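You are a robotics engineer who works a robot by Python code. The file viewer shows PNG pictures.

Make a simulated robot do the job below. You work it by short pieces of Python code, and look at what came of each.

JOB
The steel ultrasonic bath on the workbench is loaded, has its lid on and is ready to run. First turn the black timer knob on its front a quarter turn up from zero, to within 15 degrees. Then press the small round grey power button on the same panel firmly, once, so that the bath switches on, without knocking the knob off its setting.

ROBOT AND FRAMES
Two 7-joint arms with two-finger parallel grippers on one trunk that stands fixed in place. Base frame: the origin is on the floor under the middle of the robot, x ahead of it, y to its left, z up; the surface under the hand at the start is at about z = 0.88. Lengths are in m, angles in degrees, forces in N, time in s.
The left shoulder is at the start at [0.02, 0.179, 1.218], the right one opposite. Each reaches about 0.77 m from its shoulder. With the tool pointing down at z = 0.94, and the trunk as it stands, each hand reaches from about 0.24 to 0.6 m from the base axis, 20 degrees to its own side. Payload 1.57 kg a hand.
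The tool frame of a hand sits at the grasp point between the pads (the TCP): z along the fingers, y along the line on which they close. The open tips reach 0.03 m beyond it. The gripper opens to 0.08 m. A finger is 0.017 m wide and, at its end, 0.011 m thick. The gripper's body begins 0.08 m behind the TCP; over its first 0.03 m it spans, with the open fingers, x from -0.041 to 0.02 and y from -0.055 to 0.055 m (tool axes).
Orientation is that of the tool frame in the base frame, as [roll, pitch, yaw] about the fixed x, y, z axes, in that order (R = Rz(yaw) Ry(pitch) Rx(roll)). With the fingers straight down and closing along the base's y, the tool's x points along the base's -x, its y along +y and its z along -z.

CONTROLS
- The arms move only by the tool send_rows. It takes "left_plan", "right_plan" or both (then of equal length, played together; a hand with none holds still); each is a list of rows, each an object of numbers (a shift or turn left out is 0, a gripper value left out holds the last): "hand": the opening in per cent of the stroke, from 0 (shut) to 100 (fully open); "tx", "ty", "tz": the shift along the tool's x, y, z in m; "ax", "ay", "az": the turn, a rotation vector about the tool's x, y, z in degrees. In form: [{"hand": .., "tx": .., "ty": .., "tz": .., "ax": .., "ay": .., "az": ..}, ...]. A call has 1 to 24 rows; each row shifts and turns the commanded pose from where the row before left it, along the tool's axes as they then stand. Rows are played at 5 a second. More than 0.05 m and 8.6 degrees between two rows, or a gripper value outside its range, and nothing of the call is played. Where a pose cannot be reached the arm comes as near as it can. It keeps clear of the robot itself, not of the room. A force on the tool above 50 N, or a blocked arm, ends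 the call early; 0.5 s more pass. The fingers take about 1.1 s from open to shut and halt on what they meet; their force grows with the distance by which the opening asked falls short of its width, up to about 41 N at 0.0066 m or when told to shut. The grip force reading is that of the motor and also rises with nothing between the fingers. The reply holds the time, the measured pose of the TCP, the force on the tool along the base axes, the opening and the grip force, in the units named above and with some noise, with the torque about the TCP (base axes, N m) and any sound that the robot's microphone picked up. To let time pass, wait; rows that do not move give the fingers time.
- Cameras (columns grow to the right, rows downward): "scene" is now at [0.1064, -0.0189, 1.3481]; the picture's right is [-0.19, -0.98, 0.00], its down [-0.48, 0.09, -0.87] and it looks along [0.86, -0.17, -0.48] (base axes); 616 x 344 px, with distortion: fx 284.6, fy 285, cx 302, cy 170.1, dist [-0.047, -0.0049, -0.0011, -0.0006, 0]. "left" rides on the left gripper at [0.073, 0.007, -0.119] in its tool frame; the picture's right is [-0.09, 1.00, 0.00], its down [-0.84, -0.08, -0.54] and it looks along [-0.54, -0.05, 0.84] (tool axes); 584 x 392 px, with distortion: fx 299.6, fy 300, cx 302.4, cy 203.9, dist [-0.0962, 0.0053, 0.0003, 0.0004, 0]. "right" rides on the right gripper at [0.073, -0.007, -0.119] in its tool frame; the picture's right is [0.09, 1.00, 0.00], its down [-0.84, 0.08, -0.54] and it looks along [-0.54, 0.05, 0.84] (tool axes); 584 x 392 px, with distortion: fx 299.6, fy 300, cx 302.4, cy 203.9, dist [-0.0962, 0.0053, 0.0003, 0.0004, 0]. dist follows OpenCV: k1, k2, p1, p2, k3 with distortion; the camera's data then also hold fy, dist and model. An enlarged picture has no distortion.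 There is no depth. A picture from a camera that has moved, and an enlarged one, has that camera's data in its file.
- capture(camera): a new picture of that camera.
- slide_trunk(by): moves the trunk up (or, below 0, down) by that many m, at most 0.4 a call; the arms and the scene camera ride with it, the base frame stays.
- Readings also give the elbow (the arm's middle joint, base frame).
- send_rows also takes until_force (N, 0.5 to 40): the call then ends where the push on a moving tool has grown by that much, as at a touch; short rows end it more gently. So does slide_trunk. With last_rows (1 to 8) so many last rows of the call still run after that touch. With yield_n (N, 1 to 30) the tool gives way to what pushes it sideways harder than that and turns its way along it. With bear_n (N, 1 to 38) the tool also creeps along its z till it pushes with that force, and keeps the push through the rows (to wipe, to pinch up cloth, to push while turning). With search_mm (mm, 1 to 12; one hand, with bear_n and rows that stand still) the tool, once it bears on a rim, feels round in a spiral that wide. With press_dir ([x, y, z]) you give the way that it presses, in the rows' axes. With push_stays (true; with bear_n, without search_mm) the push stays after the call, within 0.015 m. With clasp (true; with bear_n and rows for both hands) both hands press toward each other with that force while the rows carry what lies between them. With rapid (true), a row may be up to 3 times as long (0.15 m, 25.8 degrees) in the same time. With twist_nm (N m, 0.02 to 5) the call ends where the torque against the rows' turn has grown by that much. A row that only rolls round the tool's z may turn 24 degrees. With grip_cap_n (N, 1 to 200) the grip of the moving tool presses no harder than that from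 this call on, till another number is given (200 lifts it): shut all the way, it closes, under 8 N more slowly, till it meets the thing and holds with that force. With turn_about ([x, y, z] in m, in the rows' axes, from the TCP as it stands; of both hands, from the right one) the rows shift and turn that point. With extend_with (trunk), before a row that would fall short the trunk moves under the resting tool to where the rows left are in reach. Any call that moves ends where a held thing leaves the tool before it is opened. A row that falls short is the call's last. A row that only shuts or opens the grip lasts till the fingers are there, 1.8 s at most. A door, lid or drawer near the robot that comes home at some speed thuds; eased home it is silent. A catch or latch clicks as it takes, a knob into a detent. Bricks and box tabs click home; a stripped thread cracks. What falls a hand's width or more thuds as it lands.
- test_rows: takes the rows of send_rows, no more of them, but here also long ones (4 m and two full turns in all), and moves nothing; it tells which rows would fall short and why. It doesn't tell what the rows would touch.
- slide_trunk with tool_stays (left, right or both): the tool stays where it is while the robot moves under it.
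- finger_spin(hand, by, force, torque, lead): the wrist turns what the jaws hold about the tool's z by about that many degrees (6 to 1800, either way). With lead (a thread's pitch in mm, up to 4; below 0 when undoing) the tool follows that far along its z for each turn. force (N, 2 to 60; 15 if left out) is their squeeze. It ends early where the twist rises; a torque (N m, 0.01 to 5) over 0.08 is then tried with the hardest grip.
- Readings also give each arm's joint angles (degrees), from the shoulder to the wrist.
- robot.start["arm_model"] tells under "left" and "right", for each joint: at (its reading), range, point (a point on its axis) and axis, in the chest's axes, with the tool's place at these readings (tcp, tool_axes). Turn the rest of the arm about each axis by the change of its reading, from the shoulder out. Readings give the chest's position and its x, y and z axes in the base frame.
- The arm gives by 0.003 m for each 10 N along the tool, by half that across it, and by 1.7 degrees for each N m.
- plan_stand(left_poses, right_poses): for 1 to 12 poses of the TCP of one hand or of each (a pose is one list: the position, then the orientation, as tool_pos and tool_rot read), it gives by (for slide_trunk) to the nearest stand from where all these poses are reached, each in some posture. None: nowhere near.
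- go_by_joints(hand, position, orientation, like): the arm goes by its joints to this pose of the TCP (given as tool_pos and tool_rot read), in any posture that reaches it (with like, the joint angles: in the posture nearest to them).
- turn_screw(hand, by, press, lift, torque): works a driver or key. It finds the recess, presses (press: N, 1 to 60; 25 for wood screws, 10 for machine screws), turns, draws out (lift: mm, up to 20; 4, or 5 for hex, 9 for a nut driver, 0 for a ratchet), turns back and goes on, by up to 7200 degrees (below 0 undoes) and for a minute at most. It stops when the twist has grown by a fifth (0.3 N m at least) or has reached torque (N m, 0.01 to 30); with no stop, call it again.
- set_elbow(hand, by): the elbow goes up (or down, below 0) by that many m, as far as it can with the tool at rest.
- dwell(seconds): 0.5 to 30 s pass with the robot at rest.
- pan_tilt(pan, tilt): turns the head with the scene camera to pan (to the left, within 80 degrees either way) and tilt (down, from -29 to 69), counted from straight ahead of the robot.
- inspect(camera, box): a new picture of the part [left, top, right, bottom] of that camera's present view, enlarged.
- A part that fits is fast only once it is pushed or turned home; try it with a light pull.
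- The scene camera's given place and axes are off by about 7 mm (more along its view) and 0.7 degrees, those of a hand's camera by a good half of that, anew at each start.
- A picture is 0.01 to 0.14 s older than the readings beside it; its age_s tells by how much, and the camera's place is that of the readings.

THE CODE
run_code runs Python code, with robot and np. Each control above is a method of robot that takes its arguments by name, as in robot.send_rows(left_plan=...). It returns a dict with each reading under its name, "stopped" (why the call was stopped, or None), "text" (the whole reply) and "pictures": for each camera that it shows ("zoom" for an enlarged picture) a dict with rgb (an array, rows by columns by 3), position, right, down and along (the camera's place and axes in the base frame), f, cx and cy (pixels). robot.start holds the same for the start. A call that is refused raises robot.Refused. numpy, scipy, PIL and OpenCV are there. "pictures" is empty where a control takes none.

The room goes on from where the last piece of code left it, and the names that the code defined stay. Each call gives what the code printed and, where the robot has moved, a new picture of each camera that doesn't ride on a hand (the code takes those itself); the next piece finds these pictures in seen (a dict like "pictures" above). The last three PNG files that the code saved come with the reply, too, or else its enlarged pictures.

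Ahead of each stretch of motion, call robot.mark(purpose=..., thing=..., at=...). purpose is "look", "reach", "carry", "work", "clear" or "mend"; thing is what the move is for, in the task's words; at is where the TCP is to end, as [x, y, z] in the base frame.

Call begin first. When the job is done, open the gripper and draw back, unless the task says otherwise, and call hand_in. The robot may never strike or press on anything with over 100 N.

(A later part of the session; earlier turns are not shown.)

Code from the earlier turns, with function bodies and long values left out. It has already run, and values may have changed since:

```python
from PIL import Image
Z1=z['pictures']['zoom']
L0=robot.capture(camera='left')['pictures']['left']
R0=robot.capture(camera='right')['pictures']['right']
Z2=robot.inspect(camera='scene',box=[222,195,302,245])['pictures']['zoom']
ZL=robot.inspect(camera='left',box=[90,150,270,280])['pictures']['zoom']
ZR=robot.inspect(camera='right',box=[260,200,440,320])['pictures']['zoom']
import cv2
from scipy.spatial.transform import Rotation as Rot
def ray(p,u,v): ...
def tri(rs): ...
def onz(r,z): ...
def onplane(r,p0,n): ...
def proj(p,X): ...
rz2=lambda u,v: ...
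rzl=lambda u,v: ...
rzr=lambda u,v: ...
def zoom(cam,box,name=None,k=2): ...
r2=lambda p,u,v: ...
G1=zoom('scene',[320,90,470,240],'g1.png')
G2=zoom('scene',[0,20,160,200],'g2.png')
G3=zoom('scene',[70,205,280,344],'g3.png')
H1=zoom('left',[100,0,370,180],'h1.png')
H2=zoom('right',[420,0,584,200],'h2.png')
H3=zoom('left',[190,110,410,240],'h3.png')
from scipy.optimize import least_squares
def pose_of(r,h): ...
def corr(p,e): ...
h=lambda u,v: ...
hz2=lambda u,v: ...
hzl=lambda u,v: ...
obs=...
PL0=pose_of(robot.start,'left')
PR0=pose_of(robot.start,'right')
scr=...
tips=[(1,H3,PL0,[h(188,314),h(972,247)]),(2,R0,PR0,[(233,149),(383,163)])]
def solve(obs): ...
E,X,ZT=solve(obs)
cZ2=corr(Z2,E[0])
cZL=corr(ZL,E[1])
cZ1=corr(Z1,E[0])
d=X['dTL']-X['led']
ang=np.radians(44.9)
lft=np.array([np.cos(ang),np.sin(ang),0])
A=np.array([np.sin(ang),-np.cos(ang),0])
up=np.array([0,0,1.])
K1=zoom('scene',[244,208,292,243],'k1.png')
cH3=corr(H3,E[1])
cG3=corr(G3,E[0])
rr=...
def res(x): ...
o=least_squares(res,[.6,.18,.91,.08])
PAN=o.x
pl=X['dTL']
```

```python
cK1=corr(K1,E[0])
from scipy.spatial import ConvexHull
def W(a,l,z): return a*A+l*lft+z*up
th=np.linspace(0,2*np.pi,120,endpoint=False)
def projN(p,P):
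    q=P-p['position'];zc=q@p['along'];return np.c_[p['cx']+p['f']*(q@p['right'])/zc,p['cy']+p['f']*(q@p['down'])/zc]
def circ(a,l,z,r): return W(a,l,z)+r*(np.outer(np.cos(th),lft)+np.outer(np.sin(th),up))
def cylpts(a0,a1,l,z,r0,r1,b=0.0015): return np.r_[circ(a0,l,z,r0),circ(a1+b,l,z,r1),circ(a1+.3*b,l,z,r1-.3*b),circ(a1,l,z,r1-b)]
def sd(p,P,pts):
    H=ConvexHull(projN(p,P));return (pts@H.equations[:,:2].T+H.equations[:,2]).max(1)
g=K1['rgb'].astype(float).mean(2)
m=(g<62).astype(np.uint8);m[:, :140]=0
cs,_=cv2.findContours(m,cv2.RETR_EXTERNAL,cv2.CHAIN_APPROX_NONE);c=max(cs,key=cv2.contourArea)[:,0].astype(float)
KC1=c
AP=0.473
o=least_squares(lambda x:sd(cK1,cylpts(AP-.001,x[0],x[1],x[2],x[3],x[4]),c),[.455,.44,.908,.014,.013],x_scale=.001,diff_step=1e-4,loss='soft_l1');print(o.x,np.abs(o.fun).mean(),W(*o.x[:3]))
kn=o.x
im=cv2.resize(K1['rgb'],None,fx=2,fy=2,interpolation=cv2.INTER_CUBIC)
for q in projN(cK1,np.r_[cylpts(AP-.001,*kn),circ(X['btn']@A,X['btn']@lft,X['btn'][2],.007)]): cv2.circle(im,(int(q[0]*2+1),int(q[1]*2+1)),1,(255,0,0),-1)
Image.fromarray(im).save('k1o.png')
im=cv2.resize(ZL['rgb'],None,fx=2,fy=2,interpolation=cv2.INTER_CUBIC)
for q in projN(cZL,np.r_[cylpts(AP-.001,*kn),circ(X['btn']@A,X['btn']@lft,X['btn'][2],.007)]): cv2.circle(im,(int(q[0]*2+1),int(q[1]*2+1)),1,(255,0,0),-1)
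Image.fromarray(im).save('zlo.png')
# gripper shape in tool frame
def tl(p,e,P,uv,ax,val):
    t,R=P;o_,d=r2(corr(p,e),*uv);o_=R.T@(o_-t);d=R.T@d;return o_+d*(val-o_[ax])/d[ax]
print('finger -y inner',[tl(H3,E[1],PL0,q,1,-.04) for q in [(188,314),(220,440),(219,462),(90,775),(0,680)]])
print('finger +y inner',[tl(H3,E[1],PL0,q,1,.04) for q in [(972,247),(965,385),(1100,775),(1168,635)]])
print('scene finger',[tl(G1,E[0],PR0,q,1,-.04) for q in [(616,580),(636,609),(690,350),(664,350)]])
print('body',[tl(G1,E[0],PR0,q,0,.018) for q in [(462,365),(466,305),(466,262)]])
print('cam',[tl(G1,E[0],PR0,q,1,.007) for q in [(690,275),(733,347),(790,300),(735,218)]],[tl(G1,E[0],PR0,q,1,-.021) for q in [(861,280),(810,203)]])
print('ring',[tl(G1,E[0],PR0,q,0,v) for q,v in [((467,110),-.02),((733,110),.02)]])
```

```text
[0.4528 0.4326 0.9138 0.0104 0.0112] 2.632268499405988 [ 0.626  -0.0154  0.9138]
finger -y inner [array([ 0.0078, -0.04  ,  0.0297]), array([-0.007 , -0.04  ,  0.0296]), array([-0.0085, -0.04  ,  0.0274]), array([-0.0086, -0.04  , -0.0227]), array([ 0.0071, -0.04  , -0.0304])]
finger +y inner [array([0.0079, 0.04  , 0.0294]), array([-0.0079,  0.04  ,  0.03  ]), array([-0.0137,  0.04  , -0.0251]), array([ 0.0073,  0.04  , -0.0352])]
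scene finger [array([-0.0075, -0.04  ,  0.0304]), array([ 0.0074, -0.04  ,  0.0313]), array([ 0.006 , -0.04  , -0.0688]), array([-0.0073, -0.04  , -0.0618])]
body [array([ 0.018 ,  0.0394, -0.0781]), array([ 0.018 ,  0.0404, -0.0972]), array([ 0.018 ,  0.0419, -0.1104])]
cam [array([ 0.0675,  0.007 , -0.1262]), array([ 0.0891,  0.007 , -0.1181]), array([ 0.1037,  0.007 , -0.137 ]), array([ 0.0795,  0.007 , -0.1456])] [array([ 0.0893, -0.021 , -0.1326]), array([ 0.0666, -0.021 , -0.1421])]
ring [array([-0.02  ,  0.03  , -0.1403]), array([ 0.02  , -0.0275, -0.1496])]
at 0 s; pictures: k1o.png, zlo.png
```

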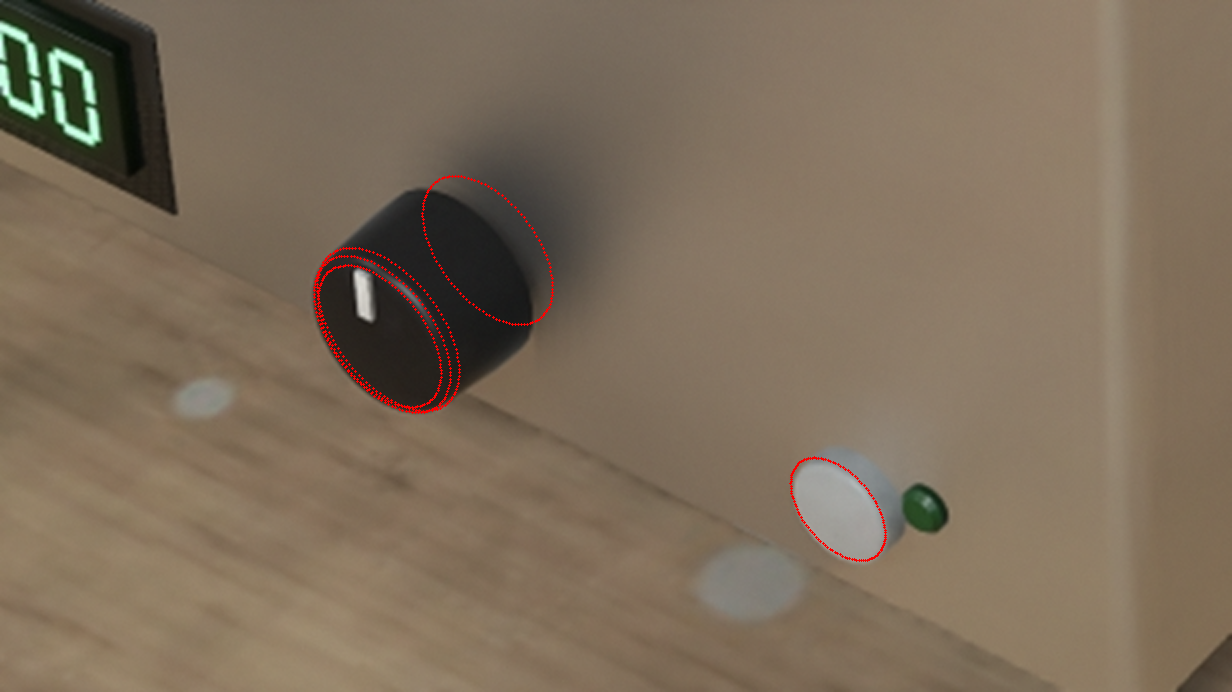

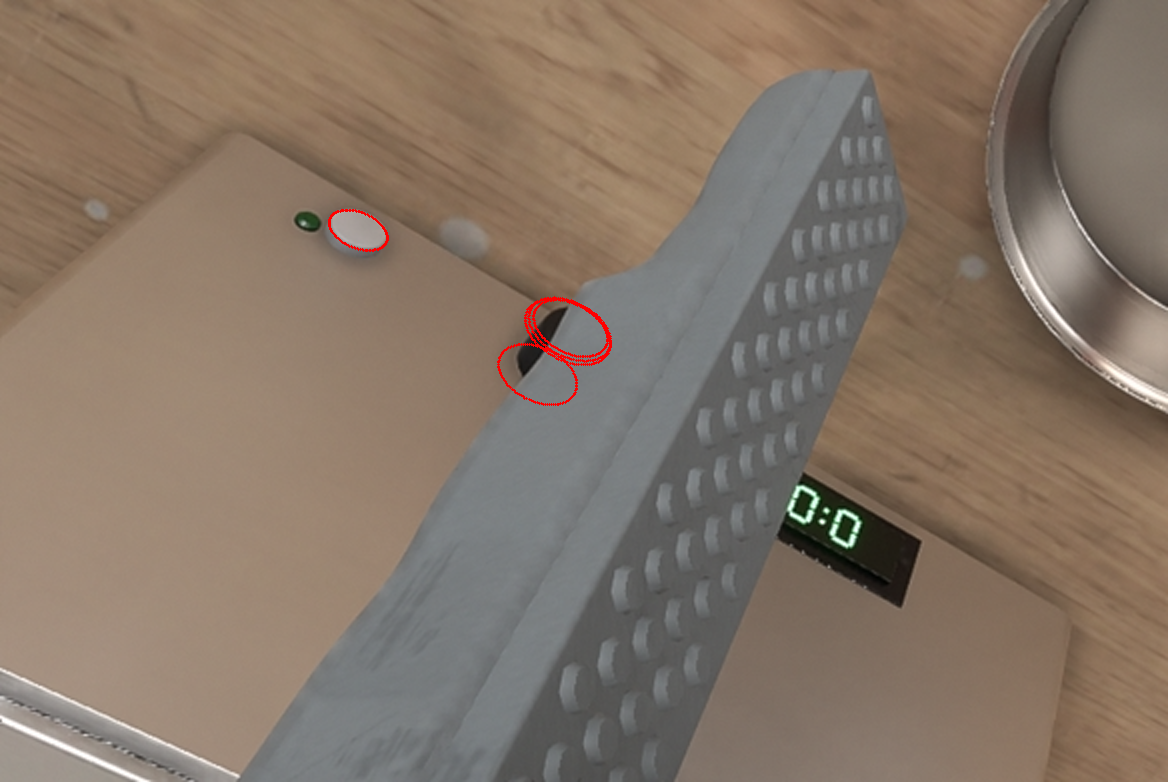

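```python
KC1=np.array([h(*q) for q in [(314,298),(320,268),(345,240),(380,211),(405,193),(425,188),(460,199),(495,229),(520,268),(533,312),(526,342),(490,372),(450,400),(418,412),(385,403),(350,376),(325,340)]])
o=least_squares(lambda x:sd(cK1,cylpts(AP-.001,*x),KC1),[.455,.435,.908,.0125,.011],x_scale=.001,diff_step=1e-5);print(o.x,np.abs(o.fun).mean(),W(*o.x[:3]))
kn=o.x
print(sd(cZL,cylpts(AP-.001,*kn),np.array([hzl(517,358),hzl(535,328),hzl(560,308),hzl(523,377)])))
# arm model
AM=robot.start['arm_model']
def fk(hand,q,chest):
    m=AM[hand];R=np.eye(3);t=np.zeros(3);pts=[]
    for i in range(7):
        p=np.array(m['point'][i]);ax=np.array(m['axis'][i]);pts.append(R@p+t+chest)
        Ri=Rot.from_rotvec(ax*np.radians(q[i]-m['at'][i])).as_matrix()
        t=R@(p-Ri@p)+t;R=R@Ri
    return R@np.array(m['tcp'])+t+chest,R@np.array(m['tool_axes']).T,np.array(pts)
def box(x0,x1,y0,y1,z0,z1,n=5): return np.array(np.meshgrid(np.linspace(x0,x1,n),np.linspace(y0,y1,n),np.linspace(z0,z1,n))).reshape(3,-1).T
def hand_pts(w):
    cr=np.array([-.09,1,0]);cd=np.array([-.84,-.08,-.54]);ca=np.array([-.54,-.05,.84])
    cam=box(-.016,.016,-.016,.016,-.028,.003)@np.array([cr,cd,ca])+[.073,.007,-.119]
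    yb=max(.043,w/2+.015)
    t_=np.linspace(0,2*np.pi,24)
    return dict(body=box(-.041,.02,-yb,yb,-.115,-.078,7),cam=cam,
      ring=np.concatenate([np.c_[.04*np.cos(t_),.04*np.sin(t_),0*t_+z] for z in (-.12,-.15,-.18,-.21,-.24)]),
      fing=np.r_[box(-.0085,.0085,w/2,w/2+.011,-.0,.03),box(-.0085,.0085,-w/2-.011,-w/2,-.0,.03),box(-.0085,.0085,w/2,w/2+.015,-.08,.0),box(-.0085,.0085,-w/2-.015,-w/2,-.08,.0)])
def clear(t,R,w):
    out={}
    for k,P in hand_pts(w).items():
        Q=t+P@R.T
        dt=Q[:,2].min()-ZT
        dr=np.linalg.norm(Q[:,:2]-PAN[:2],axis=1)-PAN[3];dz=Q[:,2]-PAN[2]
        dp=np.where((dr<0)&(dz<0),np.maximum(dr,dz),np.hypot(np.maximum(dr,0),np.maximum(dz,0))).min()
        D=np.c_[AP-Q@A,Q[:,2]-1.066,np.maximum(Q@lft-.602,.335-Q@lft)]
        db=np.where((D<0).all(1),D.max(1),np.linalg.norm(np.maximum(D,0),axis=1)).min()
        out[k]=np.array([dt,dp,db])
    return out
def toolR(theta,phi,top):
    t=np.radians(theta);z=A*np.cos(t)-up*np.sin(t);x=(A*np.sin(t)+up*np.cos(t))*(1 if top else -1)
    return Rot.from_rotvec(A*np.radians(phi)).as_matrix()@np.array([x,np.cross(z,x),z]).T
G=W(kn[0]+.005,kn[1],kn[2])
for top in (1,0):
  for theta in (25,30,35,40,45,50):
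    for phi in (-45,-30,-15,0,45,60,75):
        R=toolR(theta,phi,top);t=G-R[:,2]*.024;c=clear(t,R,.03);wr=t-R[:,2]*.21
        print(top,theta,phi,'reach %.3f wz %.3f'%(np.linalg.norm(wr[:2]-[.02,.179]),wr[2]),{k:(v*1000).round().astype(int).tolist() for k,v in c.items()})
```

```text
ing': [9, 29, 1]}
1 35 -15 reach 0.507 wz 1.038 {'body': [44, 10, 83], 'cam': [158, 120, 69], 'ring': [77, 39, 105], 'fing': [14, 43, 1]}
1 35 0 reach 0.485 wz 1.042 {'body': [56, 21, 83], 'cam': [162, 135, 69], 'ring': [81, 49, 105], 'fing': [20, 56, 1]}
1 35 45 reach 0.434 wz 1.003 {'body': [18, 55, 83], 'cam': [109, 167, 69], 'ring': [53, 76, 105], 'fing': [5, 86, 1]}
1 35 60 reach 0.424 wz 0.975 {'body': [6, 64, 83], 'cam': [78, 174, 72], 'ring': [34, 83, 105], 'fing': [3, 94, 1]}
1 35 75 reach 0.419 wz 0.943 {'body': [-4, 71, 83], 'cam': [44, 180, 78], 'ring': [13, 87, 106], 'fing': [3, 100, 1]}
1 40 -45 reach 0.565 wz 1.014 {'body': [24, -8, 76], 'cam': [123, 84, 56], 'ring': [60, 20, 95], 'fing': [5, 21, 0]}
1 40 -30 reach 0.544 wz 1.038 {'body': [39, 4, 76], 'cam': [148, 109, 56], 'ring': [78, 37, 95], 'fing': [9, 35, 0]}
1 40 -15 reach 0.519 wz 1.053 {'body': [52, 16, 76], 'cam': [164, 129, 56], 'ring': [89, 49, 95], 'fing': [14, 50, 0]}
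1 40 0 reach 0.495 wz 1.058 {'body': [65, 29, 76], 'cam': [170, 144, 56], 'ring': [93, 61, 95], 'fing': [20, 63, 0]}
1 40 45 reach 0.440 wz 1.014 {'body': [24, 65, 76], 'cam': [114, 178, 56], 'ring': [60, 89, 95], 'fing': [5, 92, 0]}
1 40 60 reach 0.430 wz 0.983 {'body': [10, 74, 76], 'cam': [82, 185, 61], 'ring': [39, 95, 95], 'fing': [3, 99, 0]}
1 40 75 reach 0.424 wz 0.947 {'body': [-2, 80, 76], 'cam': [46, 190, 69], 'ring': [15, 100, 96], 'fing': [3, 105, 0]}
1 45 -45 reach 0.583 wz 1.025 {'body': [31, -4, 68], 'cam': [127, 91, 43], 'ring': [68, 27, 84], 'fing': [5, 26, 0]}
1 45 -30 reach 0.559 wz 1.051 {'body': [46, 10, 68], 'cam': [153, 116, 43], 'ring': [87, 47, 84], 'fing': [9, 42, 0]}
1 45 -15 reach 0.532 wz 1.068 {'body': [61, 24, 68], 'cam': [170, 137, 43], 'ring': [100, 60, 84], 'fing': [14, 57, 0]}
1 45 0 reach 0.506 wz 1.073 {'body': [74, 38, 68], 'cam': [176, 154, 43], 'ring': [104, 72, 84], 'fing': [20, 69, 0]}
1 45 45 reach 0.448 wz 1.025 {'body': [31, 74, 68], 'cam': [118, 188, 43], 'ring': [68, 101, 84], 'fing': [5, 97, 0]}
1 45 60 reach 0.438 wz 0.991 {'body': [15, 83, 68], 'cam': [85, 195, 50], 'ring': [44, 107, 85], 'fing': [3, 103, 0]}
1 45 75 reach 0.432 wz 0.951 {'body': [0, 90, 68], 'cam': [47, 200, 61], 'ring': [18, 112, 87], 'fing': [3, 109, 0]}
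1 50 -45 reach 0.600 wz 1.035 {'body': [37, 1, 61], 'cam': [131, 98, 29], 'ring': [75, 34, 72], 'fing': [5, 32, 0]}
1 50 -30 reach 0.575 wz 1.063 {'body': [54, 16, 61], 'cam': [157, 124, 29], 'ring': [96, 56, 72], 'fing': [9, 48, 0]}
1 50 -15 reach 0.546 wz 1.081 {'body': [70, 32, 61], 'cam': [175, 145, 29], 'ring': [110, 71, 72], 'fing': [14, 63, 0]}
1 50 0 reach 0.518 wz 1.087 {'body': [82, 47, 61], 'cam': [181, 162, 29], 'ring': [115, 83, 72], 'fing': [21, 75, 0]}
1 50 45 reach 0.458 wz 1.035 {'body': [37, 84, 61], 'cam': [122, 197, 29], 'ring': [75, 113, 72], 'fing': [5, 101, 0]}
1 50 60 reach 0.448 wz 0.998 {'body': [19, 93, 61], 'cam': [87, 205, 41], 'ring': [49, 119, 74], 'fing': [3, 106, 0]}
1 50 75 reach 0.443 wz 0.954 {'body': [2, 99, 61], 'cam': [47, 210, 55], 'ring': [20, 124, 78], 'fing': [3, 112, 0]}
0 25 -45 reach 0.516 wz 0.978 {'body': [18, -12, 86], 'cam': [-5, 14, 165], 'ring': [35, -5, 124], 'fing': [5, 17, 1]}
0 25 -30 reach 0.502 wz 0.994 {'body': [31, -1, 86], 'cam': [-3, 13, 165], 'ring': [46, 7, 124], 'fing': [9, 21, 1]}
0 25 -15 reach 0.486 wz 1.003 {'body': [44, 11, 86], 'cam': [1, 14, 165], 'ring': [53, 18, 124], 'fing': [14, 30, 1]}
0 25 0 reach 0.469 wz 1.007 {'body': [56, 23, 86], 'cam': [4, 13, 165], 'ring': [55, 28, 124], 'fing': [20, 41, 1]}
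0 25 45 reach 0.428 wz 0.978 {'body': [18, 58, 86], 'cam': [7, 5, 165], 'ring': [35, 52, 124], 'fing': [5, 70, 1]}
0 25 60 reach 0.420 wz 0.957 {'body': [6, 67, 86], 'cam': [12, 7, 165], 'ring': [22, 57, 124], 'fing': [3, 78, 1]}
0 25 75 reach 0.415 wz 0.934 {'body': [-4, 73, 86], 'cam': [17, 12, 165], 'ring': [7, 62, 124], 'fing': [2, 84, 1]}
0 30 -45 reach 0.532 wz 0.991 {'body': [24, -8, 78], 'cam': [7, 5, 166], 'ring': [44, 4, 115], 'fing': [5, 17, 1]}
0 30 -30 reach 0.515 wz 1.009 {'body': [38, 4, 78], 'cam': [11, 6, 166], 'ring': [57, 16, 115], 'fing': [9, 24, 1]}
0 30 -15 reach 0.496 wz 1.021 {'body': [52, 18, 78], 'cam': [16, 12, 166], 'ring': [65, 27, 115], 'fing': [14, 36, 1]}
0 30 0 reach 0.477 wz 1.025 {'body': [64, 32, 78], 'cam': [20, 13, 166], 'ring': [68, 38, 115], 'fing': [20, 48, 1]}
0 30 45 reach 0.430 wz 0.991 {'body': [24, 67, 78], 'cam': [19, 16, 166], 'ring': [44, 64, 115], 'fing': [5, 79, 1]}
0 30 60 reach 0.421 wz 0.966 {'body': [10, 76, 78], 'cam': [19, 21, 166], 'ring': [28, 70, 115], 'fing': [3, 86, 1]}
0 30 75 reach 0.416 wz 0.938 {'body': [-2, 82, 78], 'cam': [21, 27, 166], 'ring': [10, 75, 115], 'fing': [3, 93, 1]}
0 35 -45 reach 0.548 wz 1.003 {'body': [30, -3, 70], 'cam': [19, -1, 165], 'ring': [53, 12, 106], 'fing': [5, 18, 1]}
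0 35 -30 reach 0.529 wz 1.024 {'body': [46, 11, 70], 'cam': [25, 6, 165], 'ring': [68, 27, 106], 'fing': [9, 29, 1]}
0 35 -15 reach 0.507 wz 1.038 {'body': [60, 26, 70], 'cam': [31, 11, 165], 'ring': [77, 38, 106], 'fing': [14, 43, 1]}
0 35 0 reach 0.485 wz 1.042 {'body': [73, 40, 70], 'cam': [36, 13, 165], 'ring': [80, 49, 106], 'fing': [20, 56, 1]}
0 35 45 reach 0.434 wz 1.003 {'body': [30, 76, 70], 'cam': [29, 29, 165], 'ring': [53, 76, 106], 'fing': [5, 86, 1]}
0 35 60 reach 0.424 wz 0.975 {'body': [14, 85, 70], 'cam': [26, 36, 165], 'ring': [34, 82, 106], 'fing': [3, 94, 1]}
0 35 75 reach 0.419 wz 0.943 {'body': [0, 91, 70], 'cam': [24, 41, 165], 'ring': [12, 87, 106], 'fing': [3, 100, 1]}
0 40 -45 reach 0.565 wz 1.014 {'body': [36, 1, 62], 'cam': [28, -1, 161], 'ring': [61, 20, 95], 'fing': [5, 21, 0]}
0 40 -30 reach 0.544 wz 1.038 {'body': [53, 18, 62], 'cam': [37, 5, 161], 'ring': [78, 37, 95], 'fing': [9, 35, 0]}
0 40 -15 reach 0.519 wz 1.053 {'body': [68, 33, 62], 'cam': [45, 10, 161], 'ring': [89, 49, 95], 'fing': [14, 50, 0]}
0 40 0 reach 0.495 wz 1.058 {'body': [81, 48, 62], 'cam': [49, 18, 161], 'ring': [93, 61, 95], 'fing': [20, 63, 0]}
0 40 45 reach 0.440 wz 1.014 {'body': [36, 85, 62], 'cam': [38, 42, 161], 'ring': [61, 88, 95], 'fing': [5, 92, 0]}
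0 40 60 reach 0.430 wz 0.983 {'body': [19, 94, 62], 'cam': [33, 49, 161], 'ring': [39, 95, 95], 'fing': [3, 99, 0]}
0 40 75 reach 0.424 wz 0.947 {'body': [2, 100, 62], 'cam': [28, 55, 161], 'ring': [15, 100, 96], 'fing': [3, 105, 0]}
0 45 -45 reach 0.583 wz 1.025 {'body': [41, 7, 54], 'cam': [38, -2, 156], 'ring': [68, 28, 84], 'fing': [5, 26, 0]}
0 45 -30 reach 0.559 wz 1.051 {'body': [59, 24, 54], 'cam': [48, 8, 156], 'ring': [87, 47, 84], 'fing': [9, 42, 0]}
0 45 -15 reach 0.532 wz 1.068 {'body': [75, 41, 54], 'cam': [57, 18, 156], 'ring': [100, 60, 84], 'fing': [14, 57, 0]}
0 45 0 reach 0.506 wz 1.073 {'body': [89, 56, 54], 'cam': [63, 28, 156], 'ring': [104, 72, 84], 'fing': [20, 69, 0]}
0 45 45 reach 0.448 wz 1.025 {'body': [41, 94, 54], 'cam': [48, 55, 156], 'ring': [68, 100, 84], 'fing': [5, 97, 0]}
0 45 60 reach 0.438 wz 0.991 {'body': [22, 103, 54], 'cam': [40, 63, 156], 'ring': [44, 107, 85], 'fing': [3, 103, 0]}
0 45 75 reach 0.432 wz 0.951 {'body': [4, 109, 54], 'cam': [31, 68, 156], 'ring': [18, 112, 87], 'fing': [3, 109, 0]}
0 50 -45 reach 0.600 wz 1.035 {'body': [46, 14, 45], 'cam': [47, 6, 150], 'ring': [75, 35, 73], 'fing': [5, 32, 0]}
0 50 -30 reach 0.575 wz 1.063 {'body': [66, 31, 45], 'cam': [60, 19, 150], 'ring': [96, 56, 73], 'fing': [9, 48, 0]}
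0 50 -15 reach 0.546 wz 1.081 {'body': [83, 48, 45], 'cam': [70, 30, 150], 'ring': [110, 70, 73], 'fing': [14, 63, 0]}
0 50 0 reach 0.518 wz 1.087 {'body': [96, 65, 45], 'cam': [76, 40, 150], 'ring': [115, 83, 73], 'fing': [21, 75, 0]}
0 50 45 reach 0.458 wz 1.035 {'body': [46, 103, 45], 'cam': [57, 69, 150], 'ring': [75, 112, 73], 'fing': [5, 101, 0]}
0 50 60 reach 0.448 wz 0.998 {'body': [26, 112, 45], 'cam': [47, 76, 150], 'ring': [49, 119, 74], 'fing': [3, 106, 0]}
0 50 75 reach 0.443 wz 0.954 {'body': [6, 118, 45], 'cam': [35, 82, 150], 'ring': [20, 124, 78], 'fing': [3, 112, 0]}
at 0 s; pictures: none, as the robot has not moved
```

```python
print(kn,G,sd(cZL,cylpts(AP-.001,*kn),np.array([hzl(517,358),hzl(535,328),hzl(560,308),hzl(523,377)])))
def cambox(P0,x):
    C=np.array([P0['right'],P0['down'],P0['along']])
    return box(-x[0],x[0],-x[1],x[1],x[2],x[3],2)@C+P0['position']
s1=np.array([h(*q) for q in [(690,275),(712,245),(735,218),(770,209),(808,203),(835,240),(860,279),(835,307),(806,332),(770,342),(735,347),(712,312)]])
s2=np.array([h(*q) for q in [(2,252),(25,218),(50,189),(100,189),(152,194),(190,228),(224,262),(205,295),(183,324),(135,324),(86,320),(40,286)]])
o=least_squares(lambda x:np.r_[sd(corr(G1,E[0]),cambox(R0,x),s1),sd(corr(G2,E[0]),cambox(L0,x),s2)],[.013,.013,-.026,-.002],x_scale=.001,diff_step=1e-3);print(o.x,o.fun.round(1))
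rng=np.array(AM['left']['range'])
ch0=np.array(robot.start['chest position'])
for q4 in (2,10,20,30,40,50):
    q=list(AM['left']['at']);q[3]=q4;p=fk('left',q,ch0)[2];print(q4,np.linalg.norm(p[5]-p[1]))
def P6(t,R): return list(map(float,np.r_[t,Rot.from_matrix(R).as_euler('xyz',degrees=True)]))
for theta,p0 in ((42,-20),(45,-20),(45,-23),(47,-22)):
    ps=[]
    for phi in np.linspace(p0,p0+90,5):
        R=toolR(theta,phi,0);ps.append(P6(G-R[:,2]*.024,R))
    print(theta,p0,robot.plan_stand(left_poses=ps)['text'])
```

```text
[0.4576 0.4377 0.908  0.0119 0.0114] [ 0.6366 -0.0187  0.908 ] [1.1545 1.6325 0.9069 0.5243]
[ 0.0105  0.0111 -0.0225 -0.0005] [ 4.   1.7  2.2  1.2  1.8 -3.4 -1.9 -3.2 -2.5 -0.2 -0.4  2.2 -0.4 -0.2
  2.4  2.1  3.4  2.9  1.   0.7 -1.9 -3.  -3.3 -4.1]
2 0.5608844909664874
10 0.5627855067484677
20 0.5613119687270226
30 0.5555729118139869
40 0.5456122329655669
50 0.5315061414754861
42 -20 by: -0.2
45 -20 by: None
45 -23 by: None
47 -22 by: None
at 0 s; pictures: scene
```

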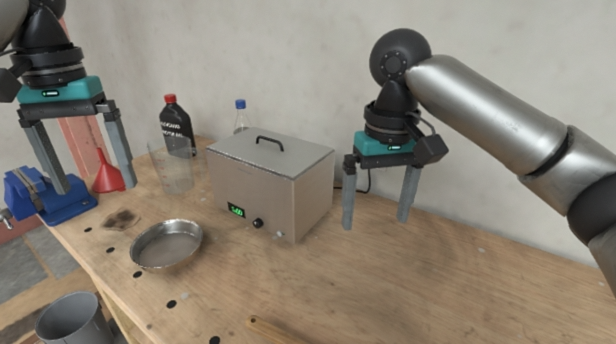

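```python
def hand_pts(w):
    cr=np.array([-.09,1,0]);cd=np.array([-.84,-.08,-.54]);ca=np.array([-.54,-.05,.84])
    cam=box(-.0135,.0135,-.0135,.0135,-.026,.002)@np.array([cr,cd,ca])+[.073,.007,-.119]
    yb=max(.043,w/2+.015)
    t_=np.linspace(0,2*np.pi,24)
    return dict(body=box(-.041,.02,-yb,yb,-.115,-.078,7),cam=cam,
      ring=np.concatenate([np.c_[.04*np.cos(t_),.04*np.sin(t_),0*t_+z] for z in (-.12,-.15,-.18,-.21,-.24)]),
      fing=np.r_[box(-.008,.008,w/2,w/2+.011,-.0,.03),box(-.008,.008,-w/2-.011,-w/2,-.0,.03),box(-.0085,.0085,w/2,w/2+.015,-.08,.0),box(-.0085,.0085,-w/2-.015,-w/2,-.08,.0)])
def cl(t,R,w): return {k:(v*1000).round().astype(int).tolist() for k,v in clear(t,R,w).items()}
for theta in (35,38,40,42,45):
    for phi in (-30,-25,-20,-15,60,65,70):
        R=toolR(theta,phi,0);t=G-R[:,2]*.025;wr=t-R[:,2]*.21
        print(theta,phi,'%.3f %.3f'%(np.linalg.norm(wr[:2]-[.02,.179]),wr[2]),robot.plan_stand(left_poses=[P6(t,R)])['text'],cl(t,R,.023))
```

```text
35 -30 0.529 1.025 by: -0.2 {'body': [46, 11, 71], 'cam': [29, 8, 167], 'ring': [68, 27, 106], 'fing': [11, 31, 2]}
35 -25 0.521 1.030 by: -0.2 {'body': [51, 16, 71], 'cam': [31, 9, 167], 'ring': [72, 31, 106], 'fing': [13, 36, 2]}
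35 -20 0.514 1.035 by: -0.2 {'body': [56, 21, 71], 'cam': [33, 12, 167], 'ring': [75, 35, 106], 'fing': [14, 40, 2]}
35 -15 0.507 1.038 by: -0.2 {'body': [61, 26, 71], 'cam': [35, 13, 167], 'ring': [78, 39, 106], 'fing': [16, 45, 2]}
35 60 0.423 0.975 by: -0.1 {'body': [15, 85, 71], 'cam': [30, 39, 167], 'ring': [34, 83, 106], 'fing': [6, 94, 2]}
35 65 0.421 0.965 by: -0.1 {'body': [10, 87, 71], 'cam': [29, 41, 167], 'ring': [27, 85, 106], 'fing': [6, 96, 2]}
35 70 0.419 0.954 by: -0.1 {'body': [5, 89, 71], 'cam': [28, 43, 167], 'ring': [20, 86, 107], 'fing': [6, 98, 2]}
38 -30 0.537 1.033 by: None {'body': [50, 15, 66], 'cam': [36, 7, 165], 'ring': [74, 34, 100], 'fing': [11, 35, 2]}
38 -25 0.530 1.039 by: -0.2 {'body': [56, 20, 66], 'cam': [38, 9, 165], 'ring': [78, 38, 100], 'fing': [13, 40, 2]}
38 -20 0.522 1.044 by: -0.1 {'body': [61, 25, 66], 'cam': [41, 11, 165], 'ring': [82, 42, 100], 'fing': [14, 45, 2]}
38 -15 0.514 1.048 by: -0.1 {'body': [66, 30, 66], 'cam': [43, 12, 165], 'ring': [85, 45, 100], 'fing': [16, 49, 2]}
38 60 0.426 0.980 by: -0.1 {'body': [17, 90, 66], 'cam': [34, 47, 165], 'ring': [37, 90, 100], 'fing': [6, 97, 2]}
38 65 0.424 0.969 by: -0.1 {'body': [12, 93, 66], 'cam': [33, 49, 165], 'ring': [30, 92, 100], 'fing': [6, 99, 2]}
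38 70 0.422 0.957 by: -0.1 {'body': [7, 95, 66], 'cam': [31, 51, 165], 'ring': [22, 94, 101], 'fing': [6, 101, 2]}
40 -30 0.543 1.039 by: None {'body': [53, 18, 63], 'cam': [41, 6, 163], 'ring': [78, 38, 96], 'fing': [11, 37, 1]}
40 -25 0.535 1.045 by: None {'body': [59, 23, 63], 'cam': [43, 8, 163], 'ring': [83, 42, 96], 'fing': [13, 42, 1]}
40 -20 0.527 1.050 by: -0.1 {'body': [64, 28, 63], 'cam': [46, 11, 163], 'ring': [86, 46, 96], 'fing': [14, 47, 1]}
40 -15 0.519 1.054 by: -0.1 {'body': [69, 33, 63], 'cam': [48, 13, 163], 'ring': [89, 50, 96], 'fing': [16, 52, 1]}
40 60 0.429 0.983 by: -0.1 {'body': [19, 94, 63], 'cam': [37, 52, 163], 'ring': [39, 95, 96], 'fing': [6, 99, 1]}
40 65 0.426 0.972 by: -0.1 {'body': [13, 96, 63], 'cam': [35, 54, 163], 'ring': [32, 97, 96], 'fing': [6, 101, 1]}
40 70 0.425 0.960 by: -0.1 {'body': [8, 98, 63], 'cam': [33, 56, 163], 'ring': [24, 99, 97], 'fing': [6, 103, 1]}
42 -30 0.549 1.044 by: None {'body': [56, 20, 60], 'cam': [45, 7, 161], 'ring': [82, 42, 92], 'fing': [11, 40, 1]}
42 -25 0.541 1.050 by: None {'body': [61, 26, 60], 'cam': [48, 10, 161], 'ring': [87, 46, 92], 'fing': [13, 45, 1]}
42 -20 0.533 1.056 by: -0.2 {'body': [67, 31, 60], 'cam': [51, 13, 161], 'ring': [91, 50, 92], 'fing': [14, 50, 1]}
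42 -15 0.524 1.060 by: -0.1 {'body': [72, 36, 60], 'cam': [53, 16, 161], 'ring': [94, 54, 92], 'fing': [16, 55, 1]}
42 60 0.432 0.987 by: -0.1 {'body': [20, 98, 60], 'cam': [40, 58, 161], 'ring': [42, 100, 92], 'fing': [6, 101, 1]}
42 65 0.429 0.974 by: -0.1 {'body': [14, 100, 60], 'cam': [37, 60, 161], 'ring': [34, 102, 92], 'fing': [6, 103, 1]}
42 70 0.428 0.962 by: -0.2 {'body': [9, 102, 60], 'cam': [35, 62, 161], 'ring': [25, 104, 93], 'fing': [6, 105, 1]}
45 -30 0.559 1.052 by: None {'body': [60, 24, 54], 'cam': [52, 12, 158], 'ring': [88, 47, 85], 'fing': [11, 44, 1]}
45 -25 0.550 1.059 by: None {'body': [66, 30, 54], 'cam': [55, 15, 158], 'ring': [93, 52, 85], 'fing': [13, 49, 1]}
45 -20 0.541 1.064 by: None {'body': [71, 35, 54], 'cam': [58, 19, 158], 'ring': [97, 57, 85], 'fing': [14, 55, 1]}
45 -15 0.532 1.068 by: -0.1 {'body': [76, 41, 54], 'cam': [61, 22, 158], 'ring': [101, 61, 85], 'fing': [16, 59, 1]}
45 60 0.437 0.991 by: -0.1 {'body': [23, 103, 54], 'cam': [44, 66, 158], 'ring': [45, 108, 85], 'fing': [7, 104, 1]}
45 65 0.435 0.978 by: -0.2 {'body': [16, 105, 54], 'cam': [41, 68, 158], 'ring': [36, 110, 86], 'fing': [6, 106, 1]}
45 70 0.433 0.965 by: -0.2 {'body': [10, 108, 54], 'cam': [38, 70, 158], 'ring': [27, 111, 87], 'fing': [6, 107, 1]}
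at 0 s; pictures: scene
```

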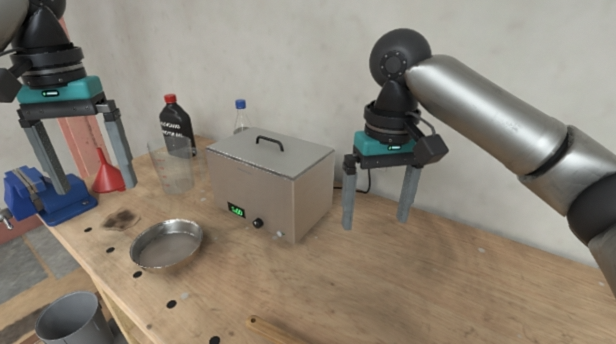

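```python
from scipy.spatial.transform import Slerp
def rows_from(t0,R0_,poses,hands=None):
    rows=[];t,R=t0,R0_
    for i,(t1,R1) in enumerate(poses):
        d=R.T@(t1-t);a=np.degrees(Rot.from_matrix(R.T@R1).as_rotvec())
        r=dict(tx=float(d[0]),ty=float(d[1]),tz=float(d[2]),ax=float(a[0]),ay=float(a[1]),az=float(a[2]))
        if hands is not None and hands[i] is not None:r['hand']=float(hands[i])
        rows.append(r);t,R=t1,R1
    return rows
def kp(theta,phi,back=0,dz=0):
    R=toolR(theta,phi,0);return G-R[:,2]*(.025+back)+up*dz,R
for theta,p0 in ((45,-20),(45,-25),(42,-25),(42,-30),(45,-28)):
    ps=[kp(theta,p0,.03,.15)]+[kp(theta,p,0,.15) for p in np.linspace(p0,p0+90,7)]
    print(theta,p0,robot.test_rows(left_plan=rows_from(*PL0,ps))['text'])
G4=zoom('scene',[350,10,616,260],'g4.png')
print({k:v for k,v in G4.items() if k!='rgb'})
pR=fk('right',robot.start['right_joint angles'],ch0)[2]
for P in (pR[5],pR[4],pR[3]):print(proj(corr(G4,E[0]),P)*2,(P-G4['position'])@G4['along'])
cH2=corr(H2,E[2]);print([onz(r2(cH2,*q),.917) for q in [(645,453),(695,410),(600,430),(470,70),(390,125),(270,0),(450,0)]])
```

```text
45 -20 every row is in reach
45 -25 every row is in reach
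42 -25 every row is in reach
42 -30 every row is in reach
45 -28 every row is in reach
{'position': array([ 0.1064, -0.0189,  1.3481]), 'right': array([-0.1902, -0.9817,  0.    ]), 'down': array([-0.4761,  0.0922, -0.8746]), 'along': array([ 0.8586, -0.1663, -0.4849]), 'f': 354.8, 'cx': 164.9, 'cy': 222.8, 'age_s': 0.024}
[579.7126 162.1241] 0.31770047905598275
[959.0864 391.6517] 0.28620766479853116
[1206.7078  553.9744] 0.24850730438529983
[array([0.396 , 0.0026, 0.917 ]), array([0.3833, 0.011 , 0.917 ]), array([ 0.3911, -0.0134,  0.917 ]), array([ 0.3138, -0.0831,  0.917 ]), array([ 0.3263, -0.0986,  0.917 ]), array([ 0.3053, -0.135 ,  0.917 ]), array([ 0.3014, -0.0929,  0.917 ])]
at 0 s; pictures: scene, g4.png
```

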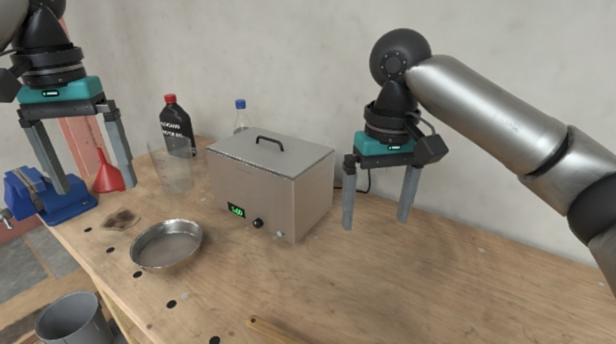

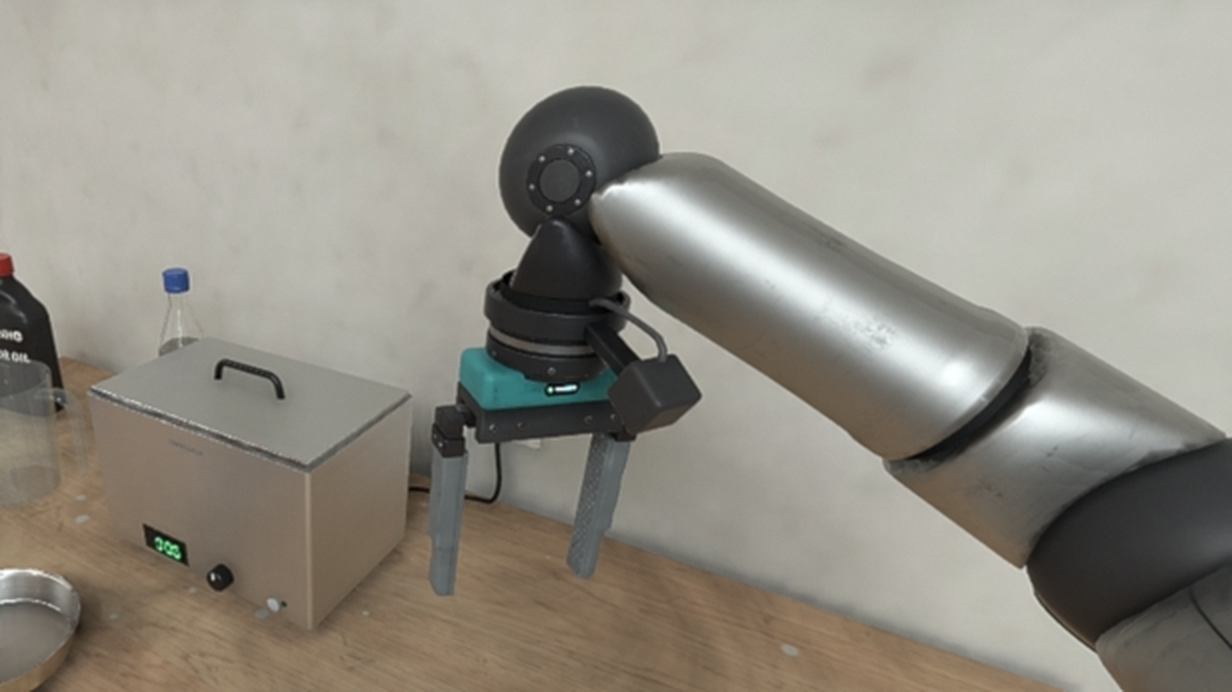

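```python
TH,PH0=45,-23
def path(P0,P1,n,lift=0):
    sl=Slerp([0,1],Rot.from_matrix([P0[1],P1[1]]));out=[]
    for i in range(1,n+1):
        u=i/n;s_=0.35*u+0.65*(3*u*u-2*u**3)
        out.append((P0[0]+(P1[0]-P0[0])*s_+up*lift*np.sin(np.pi*s_),sl(min(s_,1)).as_matrix()))
    return out
pre=kp(TH,PH0,.035)
ps=[kp(TH,PH0,.035,.12)]+[kp(TH,p,0,.12) for p in np.linspace(PH0,PH0+93,7)]
tst=robot.test_rows(left_plan=rows_from(*PL0,ps))['text'];print(tst)
pp=path((PL0[0]-up*.12,PL0[1]),pre,13)
for t,R in pp:print(t,'%.3f'%np.linalg.norm(t-R[:,2]*.21-[.02,.179,1.098]),cl(t,R,.06))
assert 'every' in tst
robot.mark(purpose='reach',thing='black timer knob',at=[float(v) for v in pre[0]])
r=robot.slide_trunk(by=-0.12);print(r['text'])
L1=robot.capture(camera='left')['pictures']['left']
PL1=pose_of(r,'left')
pp=path(PL1,pre,13)
rows=rows_from(*PL1,pp,np.linspace(96,50,13))
tst=robot.test_rows(left_plan=rows)['text'];print(tst)
assert 'every' in tst and not r['stopped']
r=robot.send_rows(left_plan=rows);print(r['text'])
L2=robot.capture(camera='left')['pictures']['left']
Image.fromarray(L2['rgb']).resize((1168,784),Image.LANCZOS).save('l2.png')
print(P6(*pre))
```

```text
every row is in reach
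[0.4775 0.1884 1.0455] 0.480 {'body': [245, 206, 219], 'cam': [276, 271, 329], 'ring': [287, 249, 254], 'fing': [137, 107, 232]}
[0.4859 0.1785 1.0396] 0.479 {'body': [236, 200, 210], 'cam': [266, 260, 322], 'ring': [279, 242, 246], 'fing': [129, 96, 220]}
[0.4967 0.1659 1.0321] 0.479 {'body': [225, 190, 199], 'cam': [253, 244, 312], 'ring': [268, 232, 236], 'fing': [120, 83, 204]}
[0.5092 0.1512 1.0233] 0.479 {'body': [212, 176, 185], 'cam': [237, 225, 300], 'ring': [254, 219, 224], 'fing': [109, 70, 184]}
[0.5231 0.1349 1.0137] 0.481 {'body': [197, 159, 171], 'cam': [219, 203, 287], 'ring': [239, 202, 210], 'fing': [98, 57, 163]}
[0.5377 0.1177 1.0034] 0.484 {'body': [181, 141, 156], 'cam': [199, 178, 273], 'ring': [222, 183, 195], 'fing': [86, 45, 141]}
[0.5526 0.1002 0.993 ] 0.488 {'body': [165, 124, 141], 'cam': [178, 152, 258], 'ring': [204, 164, 180], 'fing': [74, 34, 119]}
[0.5673 0.0831 0.9828] 0.495 {'body': [148, 107, 127], 'cam': [156, 126, 243], 'ring': [185, 145, 164], 'fing': [63, 23, 97]}
[0.5811 0.0668 0.9731] 0.503 {'body': [132, 92, 113], 'cam': [136, 101, 229], 'ring': [167, 127, 149], 'fing': [53, 21, 78]}
[0.5937 0.052  0.9643] 0.512 {'body': [118, 77, 102], 'cam': [117, 79, 215], 'ring': [151, 110, 135], 'fing': [45, 29, 60]}
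[0.6044 0.0394 0.9568] 0.521 {'body': [106, 65, 92], 'cam': [101, 61, 202], 'ring': [136, 96, 124], 'fing': [38, 35, 45]}
[0.6128 0.0296 0.9509] 0.529 {'body': [96, 56, 84], 'cam': [88, 47, 191], 'ring': [125, 84, 116], 'fing': [32, 38, 34]}
[0.6183 0.0231 0.947 ] 0.535 {'body': [90, 49, 79], 'cam': [79, 39, 183], 'ring': [117, 77, 110], 'fing': [29, 40, 26]}
time: 2.1
left_tool_pos: [0.4725, 0.1956, 1.0507]
left_tool_rot: [-180.0, 0.0, -180.0]
left_wrist_force: [-0.4, 0.3, -0.6]
left_wrist_torque: [0.02, 0.01, 0.0]
left_grip_width: 0.0799
left_grasp_force: 0.1
left_joint angles: [98.5, 35.8, -70.4, 74.1, 90.1, -115.4, 39.5]
left_elbow: [0.2681, 0.3281, 1.1462]
right_tool_pos: [0.4165, -0.2, 0.9754]
right_tool_rot: [-180.0, 0.0, -180.0]
right_wrist_force: [-0.1, 0.6, -0.4]
right_wrist_torque: [-0.02, -0.02, 0.02]
right_grip_width: 0.0798
right_grasp_force: 0.0
right_joint angles: [79.2, 45.6, -57.8, 99.2, 85.9, -115.2, 50.5]
right_elbow: [0.2381, -0.3664, 1.0761]
trunk travel left (down, up): [-0.151, 0.419]
chest position: [-0.0003, -0.0001, 1.099]
chest axes: [[1.0, 0.0, 0.0001], [0.0, 1.0, 0.0], [-0.0001, 0.0, 1.0]]
head pan, tilt: [-11.0, 29.0]
every row is in reach
time: 5.2
left_tool_pos: [0.619, 0.0221, 0.9456]
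left_tool_rot: [-148.9, 40.9, 156.3]
left_wrist_force: [-0.5, 0.8, 0.7]
left_wrist_torque: [0.0, 0.01, -0.03]
left_grip_width: 0.0398
left_grasp_force: 0.1
left_joint angles: [76.8, 18.9, -59.3, 47.9, 98.1, -64.5, -17.6]
left_elbow: [0.2997, 0.2503, 1.0465]
right_tool_pos: [0.4171, -0.1999, 0.9752]
right_tool_rot: [-180.0, -0.1, -180.0]
right_wrist_force: [0.3, -0.8, -0.6]
right_wrist_torque: [0.01, -0.03, -0.02]
right_grip_width: 0.0798
right_grasp_force: 0.1
right_joint angles: [79.2, 45.6, -57.8, 99.2, 85.9, -115.2, 50.5]
right_elbow: [0.2398, -0.3715, 1.0704]
left joints allow a turn about the tool's z of: [150.0, -190.0]
trunk travel left (down, up): [-0.151, 0.419]
chest position: [-0.0004, 0.0006, 1.0976]
chest axes: [[1.0, 0.0, 0.0001], [0.0, 1.0, 0.0], [-0.0001, 0.0, 1.0]]
head pan, tilt: [-11.0, 29.0]
[0.6183462330097811, 0.023063645673146616, 0.9470150051901879, -149.02368883439019, 40.60913197722791, 156.24213480775512]
at 5 s; pictures: scene, l2.png
```

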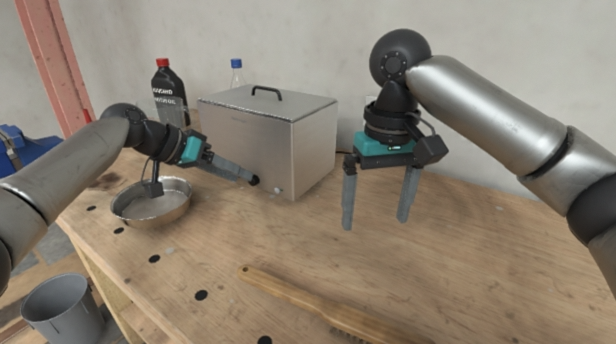

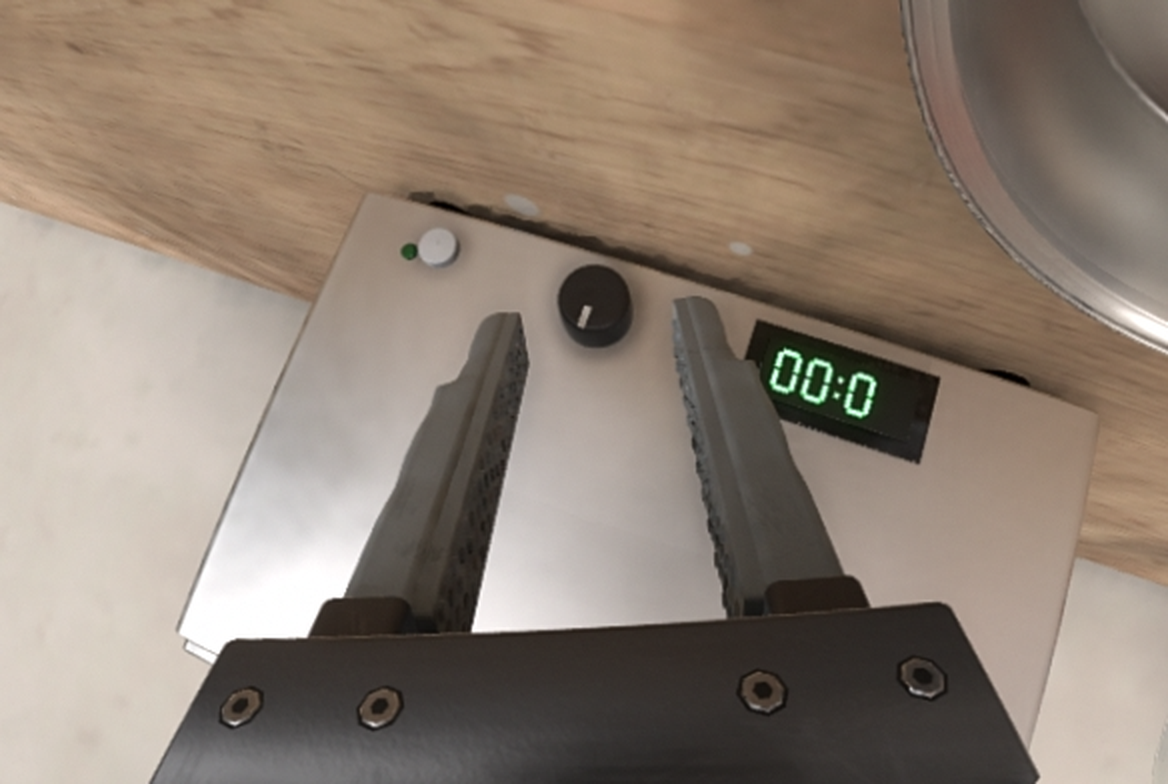

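```python
PL2=pose_of(r,'left')
M1=zoom('left',[180,80,390,200],'m1.png')
M2=zoom('scene',[226,160,306,205],'m2.png')
print(M1['position'],L2['position'],M2['position'])
im=cv2.resize(L2['rgb'],None,fx=2,fy=2,interpolation=cv2.INTER_CUBIC)
cL2=corr(L2,E[1])
rim=np.c_[PAN[0]+PAN[3]*np.cos(th),PAN[1]+PAN[3]*np.sin(th),PAN[2]+0*th]
for P in np.r_[cylpts(AP-.001,*kn)[::4],circ(X['btn']@A,X['btn']@lft,X['btn'][2],.007)[::6],rim,np.array(list(X.values()))]:
    if (P-cL2['position'])@cL2['along']>0.02:
        q=proj(cL2,P)
        if abs(q).max()<2000: cv2.circle(im,(int(q[0]*2+1),int(q[1]*2+1)),1,(255,0,0),-1)
Image.fromarray(im).save('l2o.png')
```

```text
[0.5345 0.1316 0.9717] [0.5345 0.1316 0.9717] [ 0.1061 -0.0187  1.2287]
at 5 s; pictures: m1.png, m2.png, l2o.png
```

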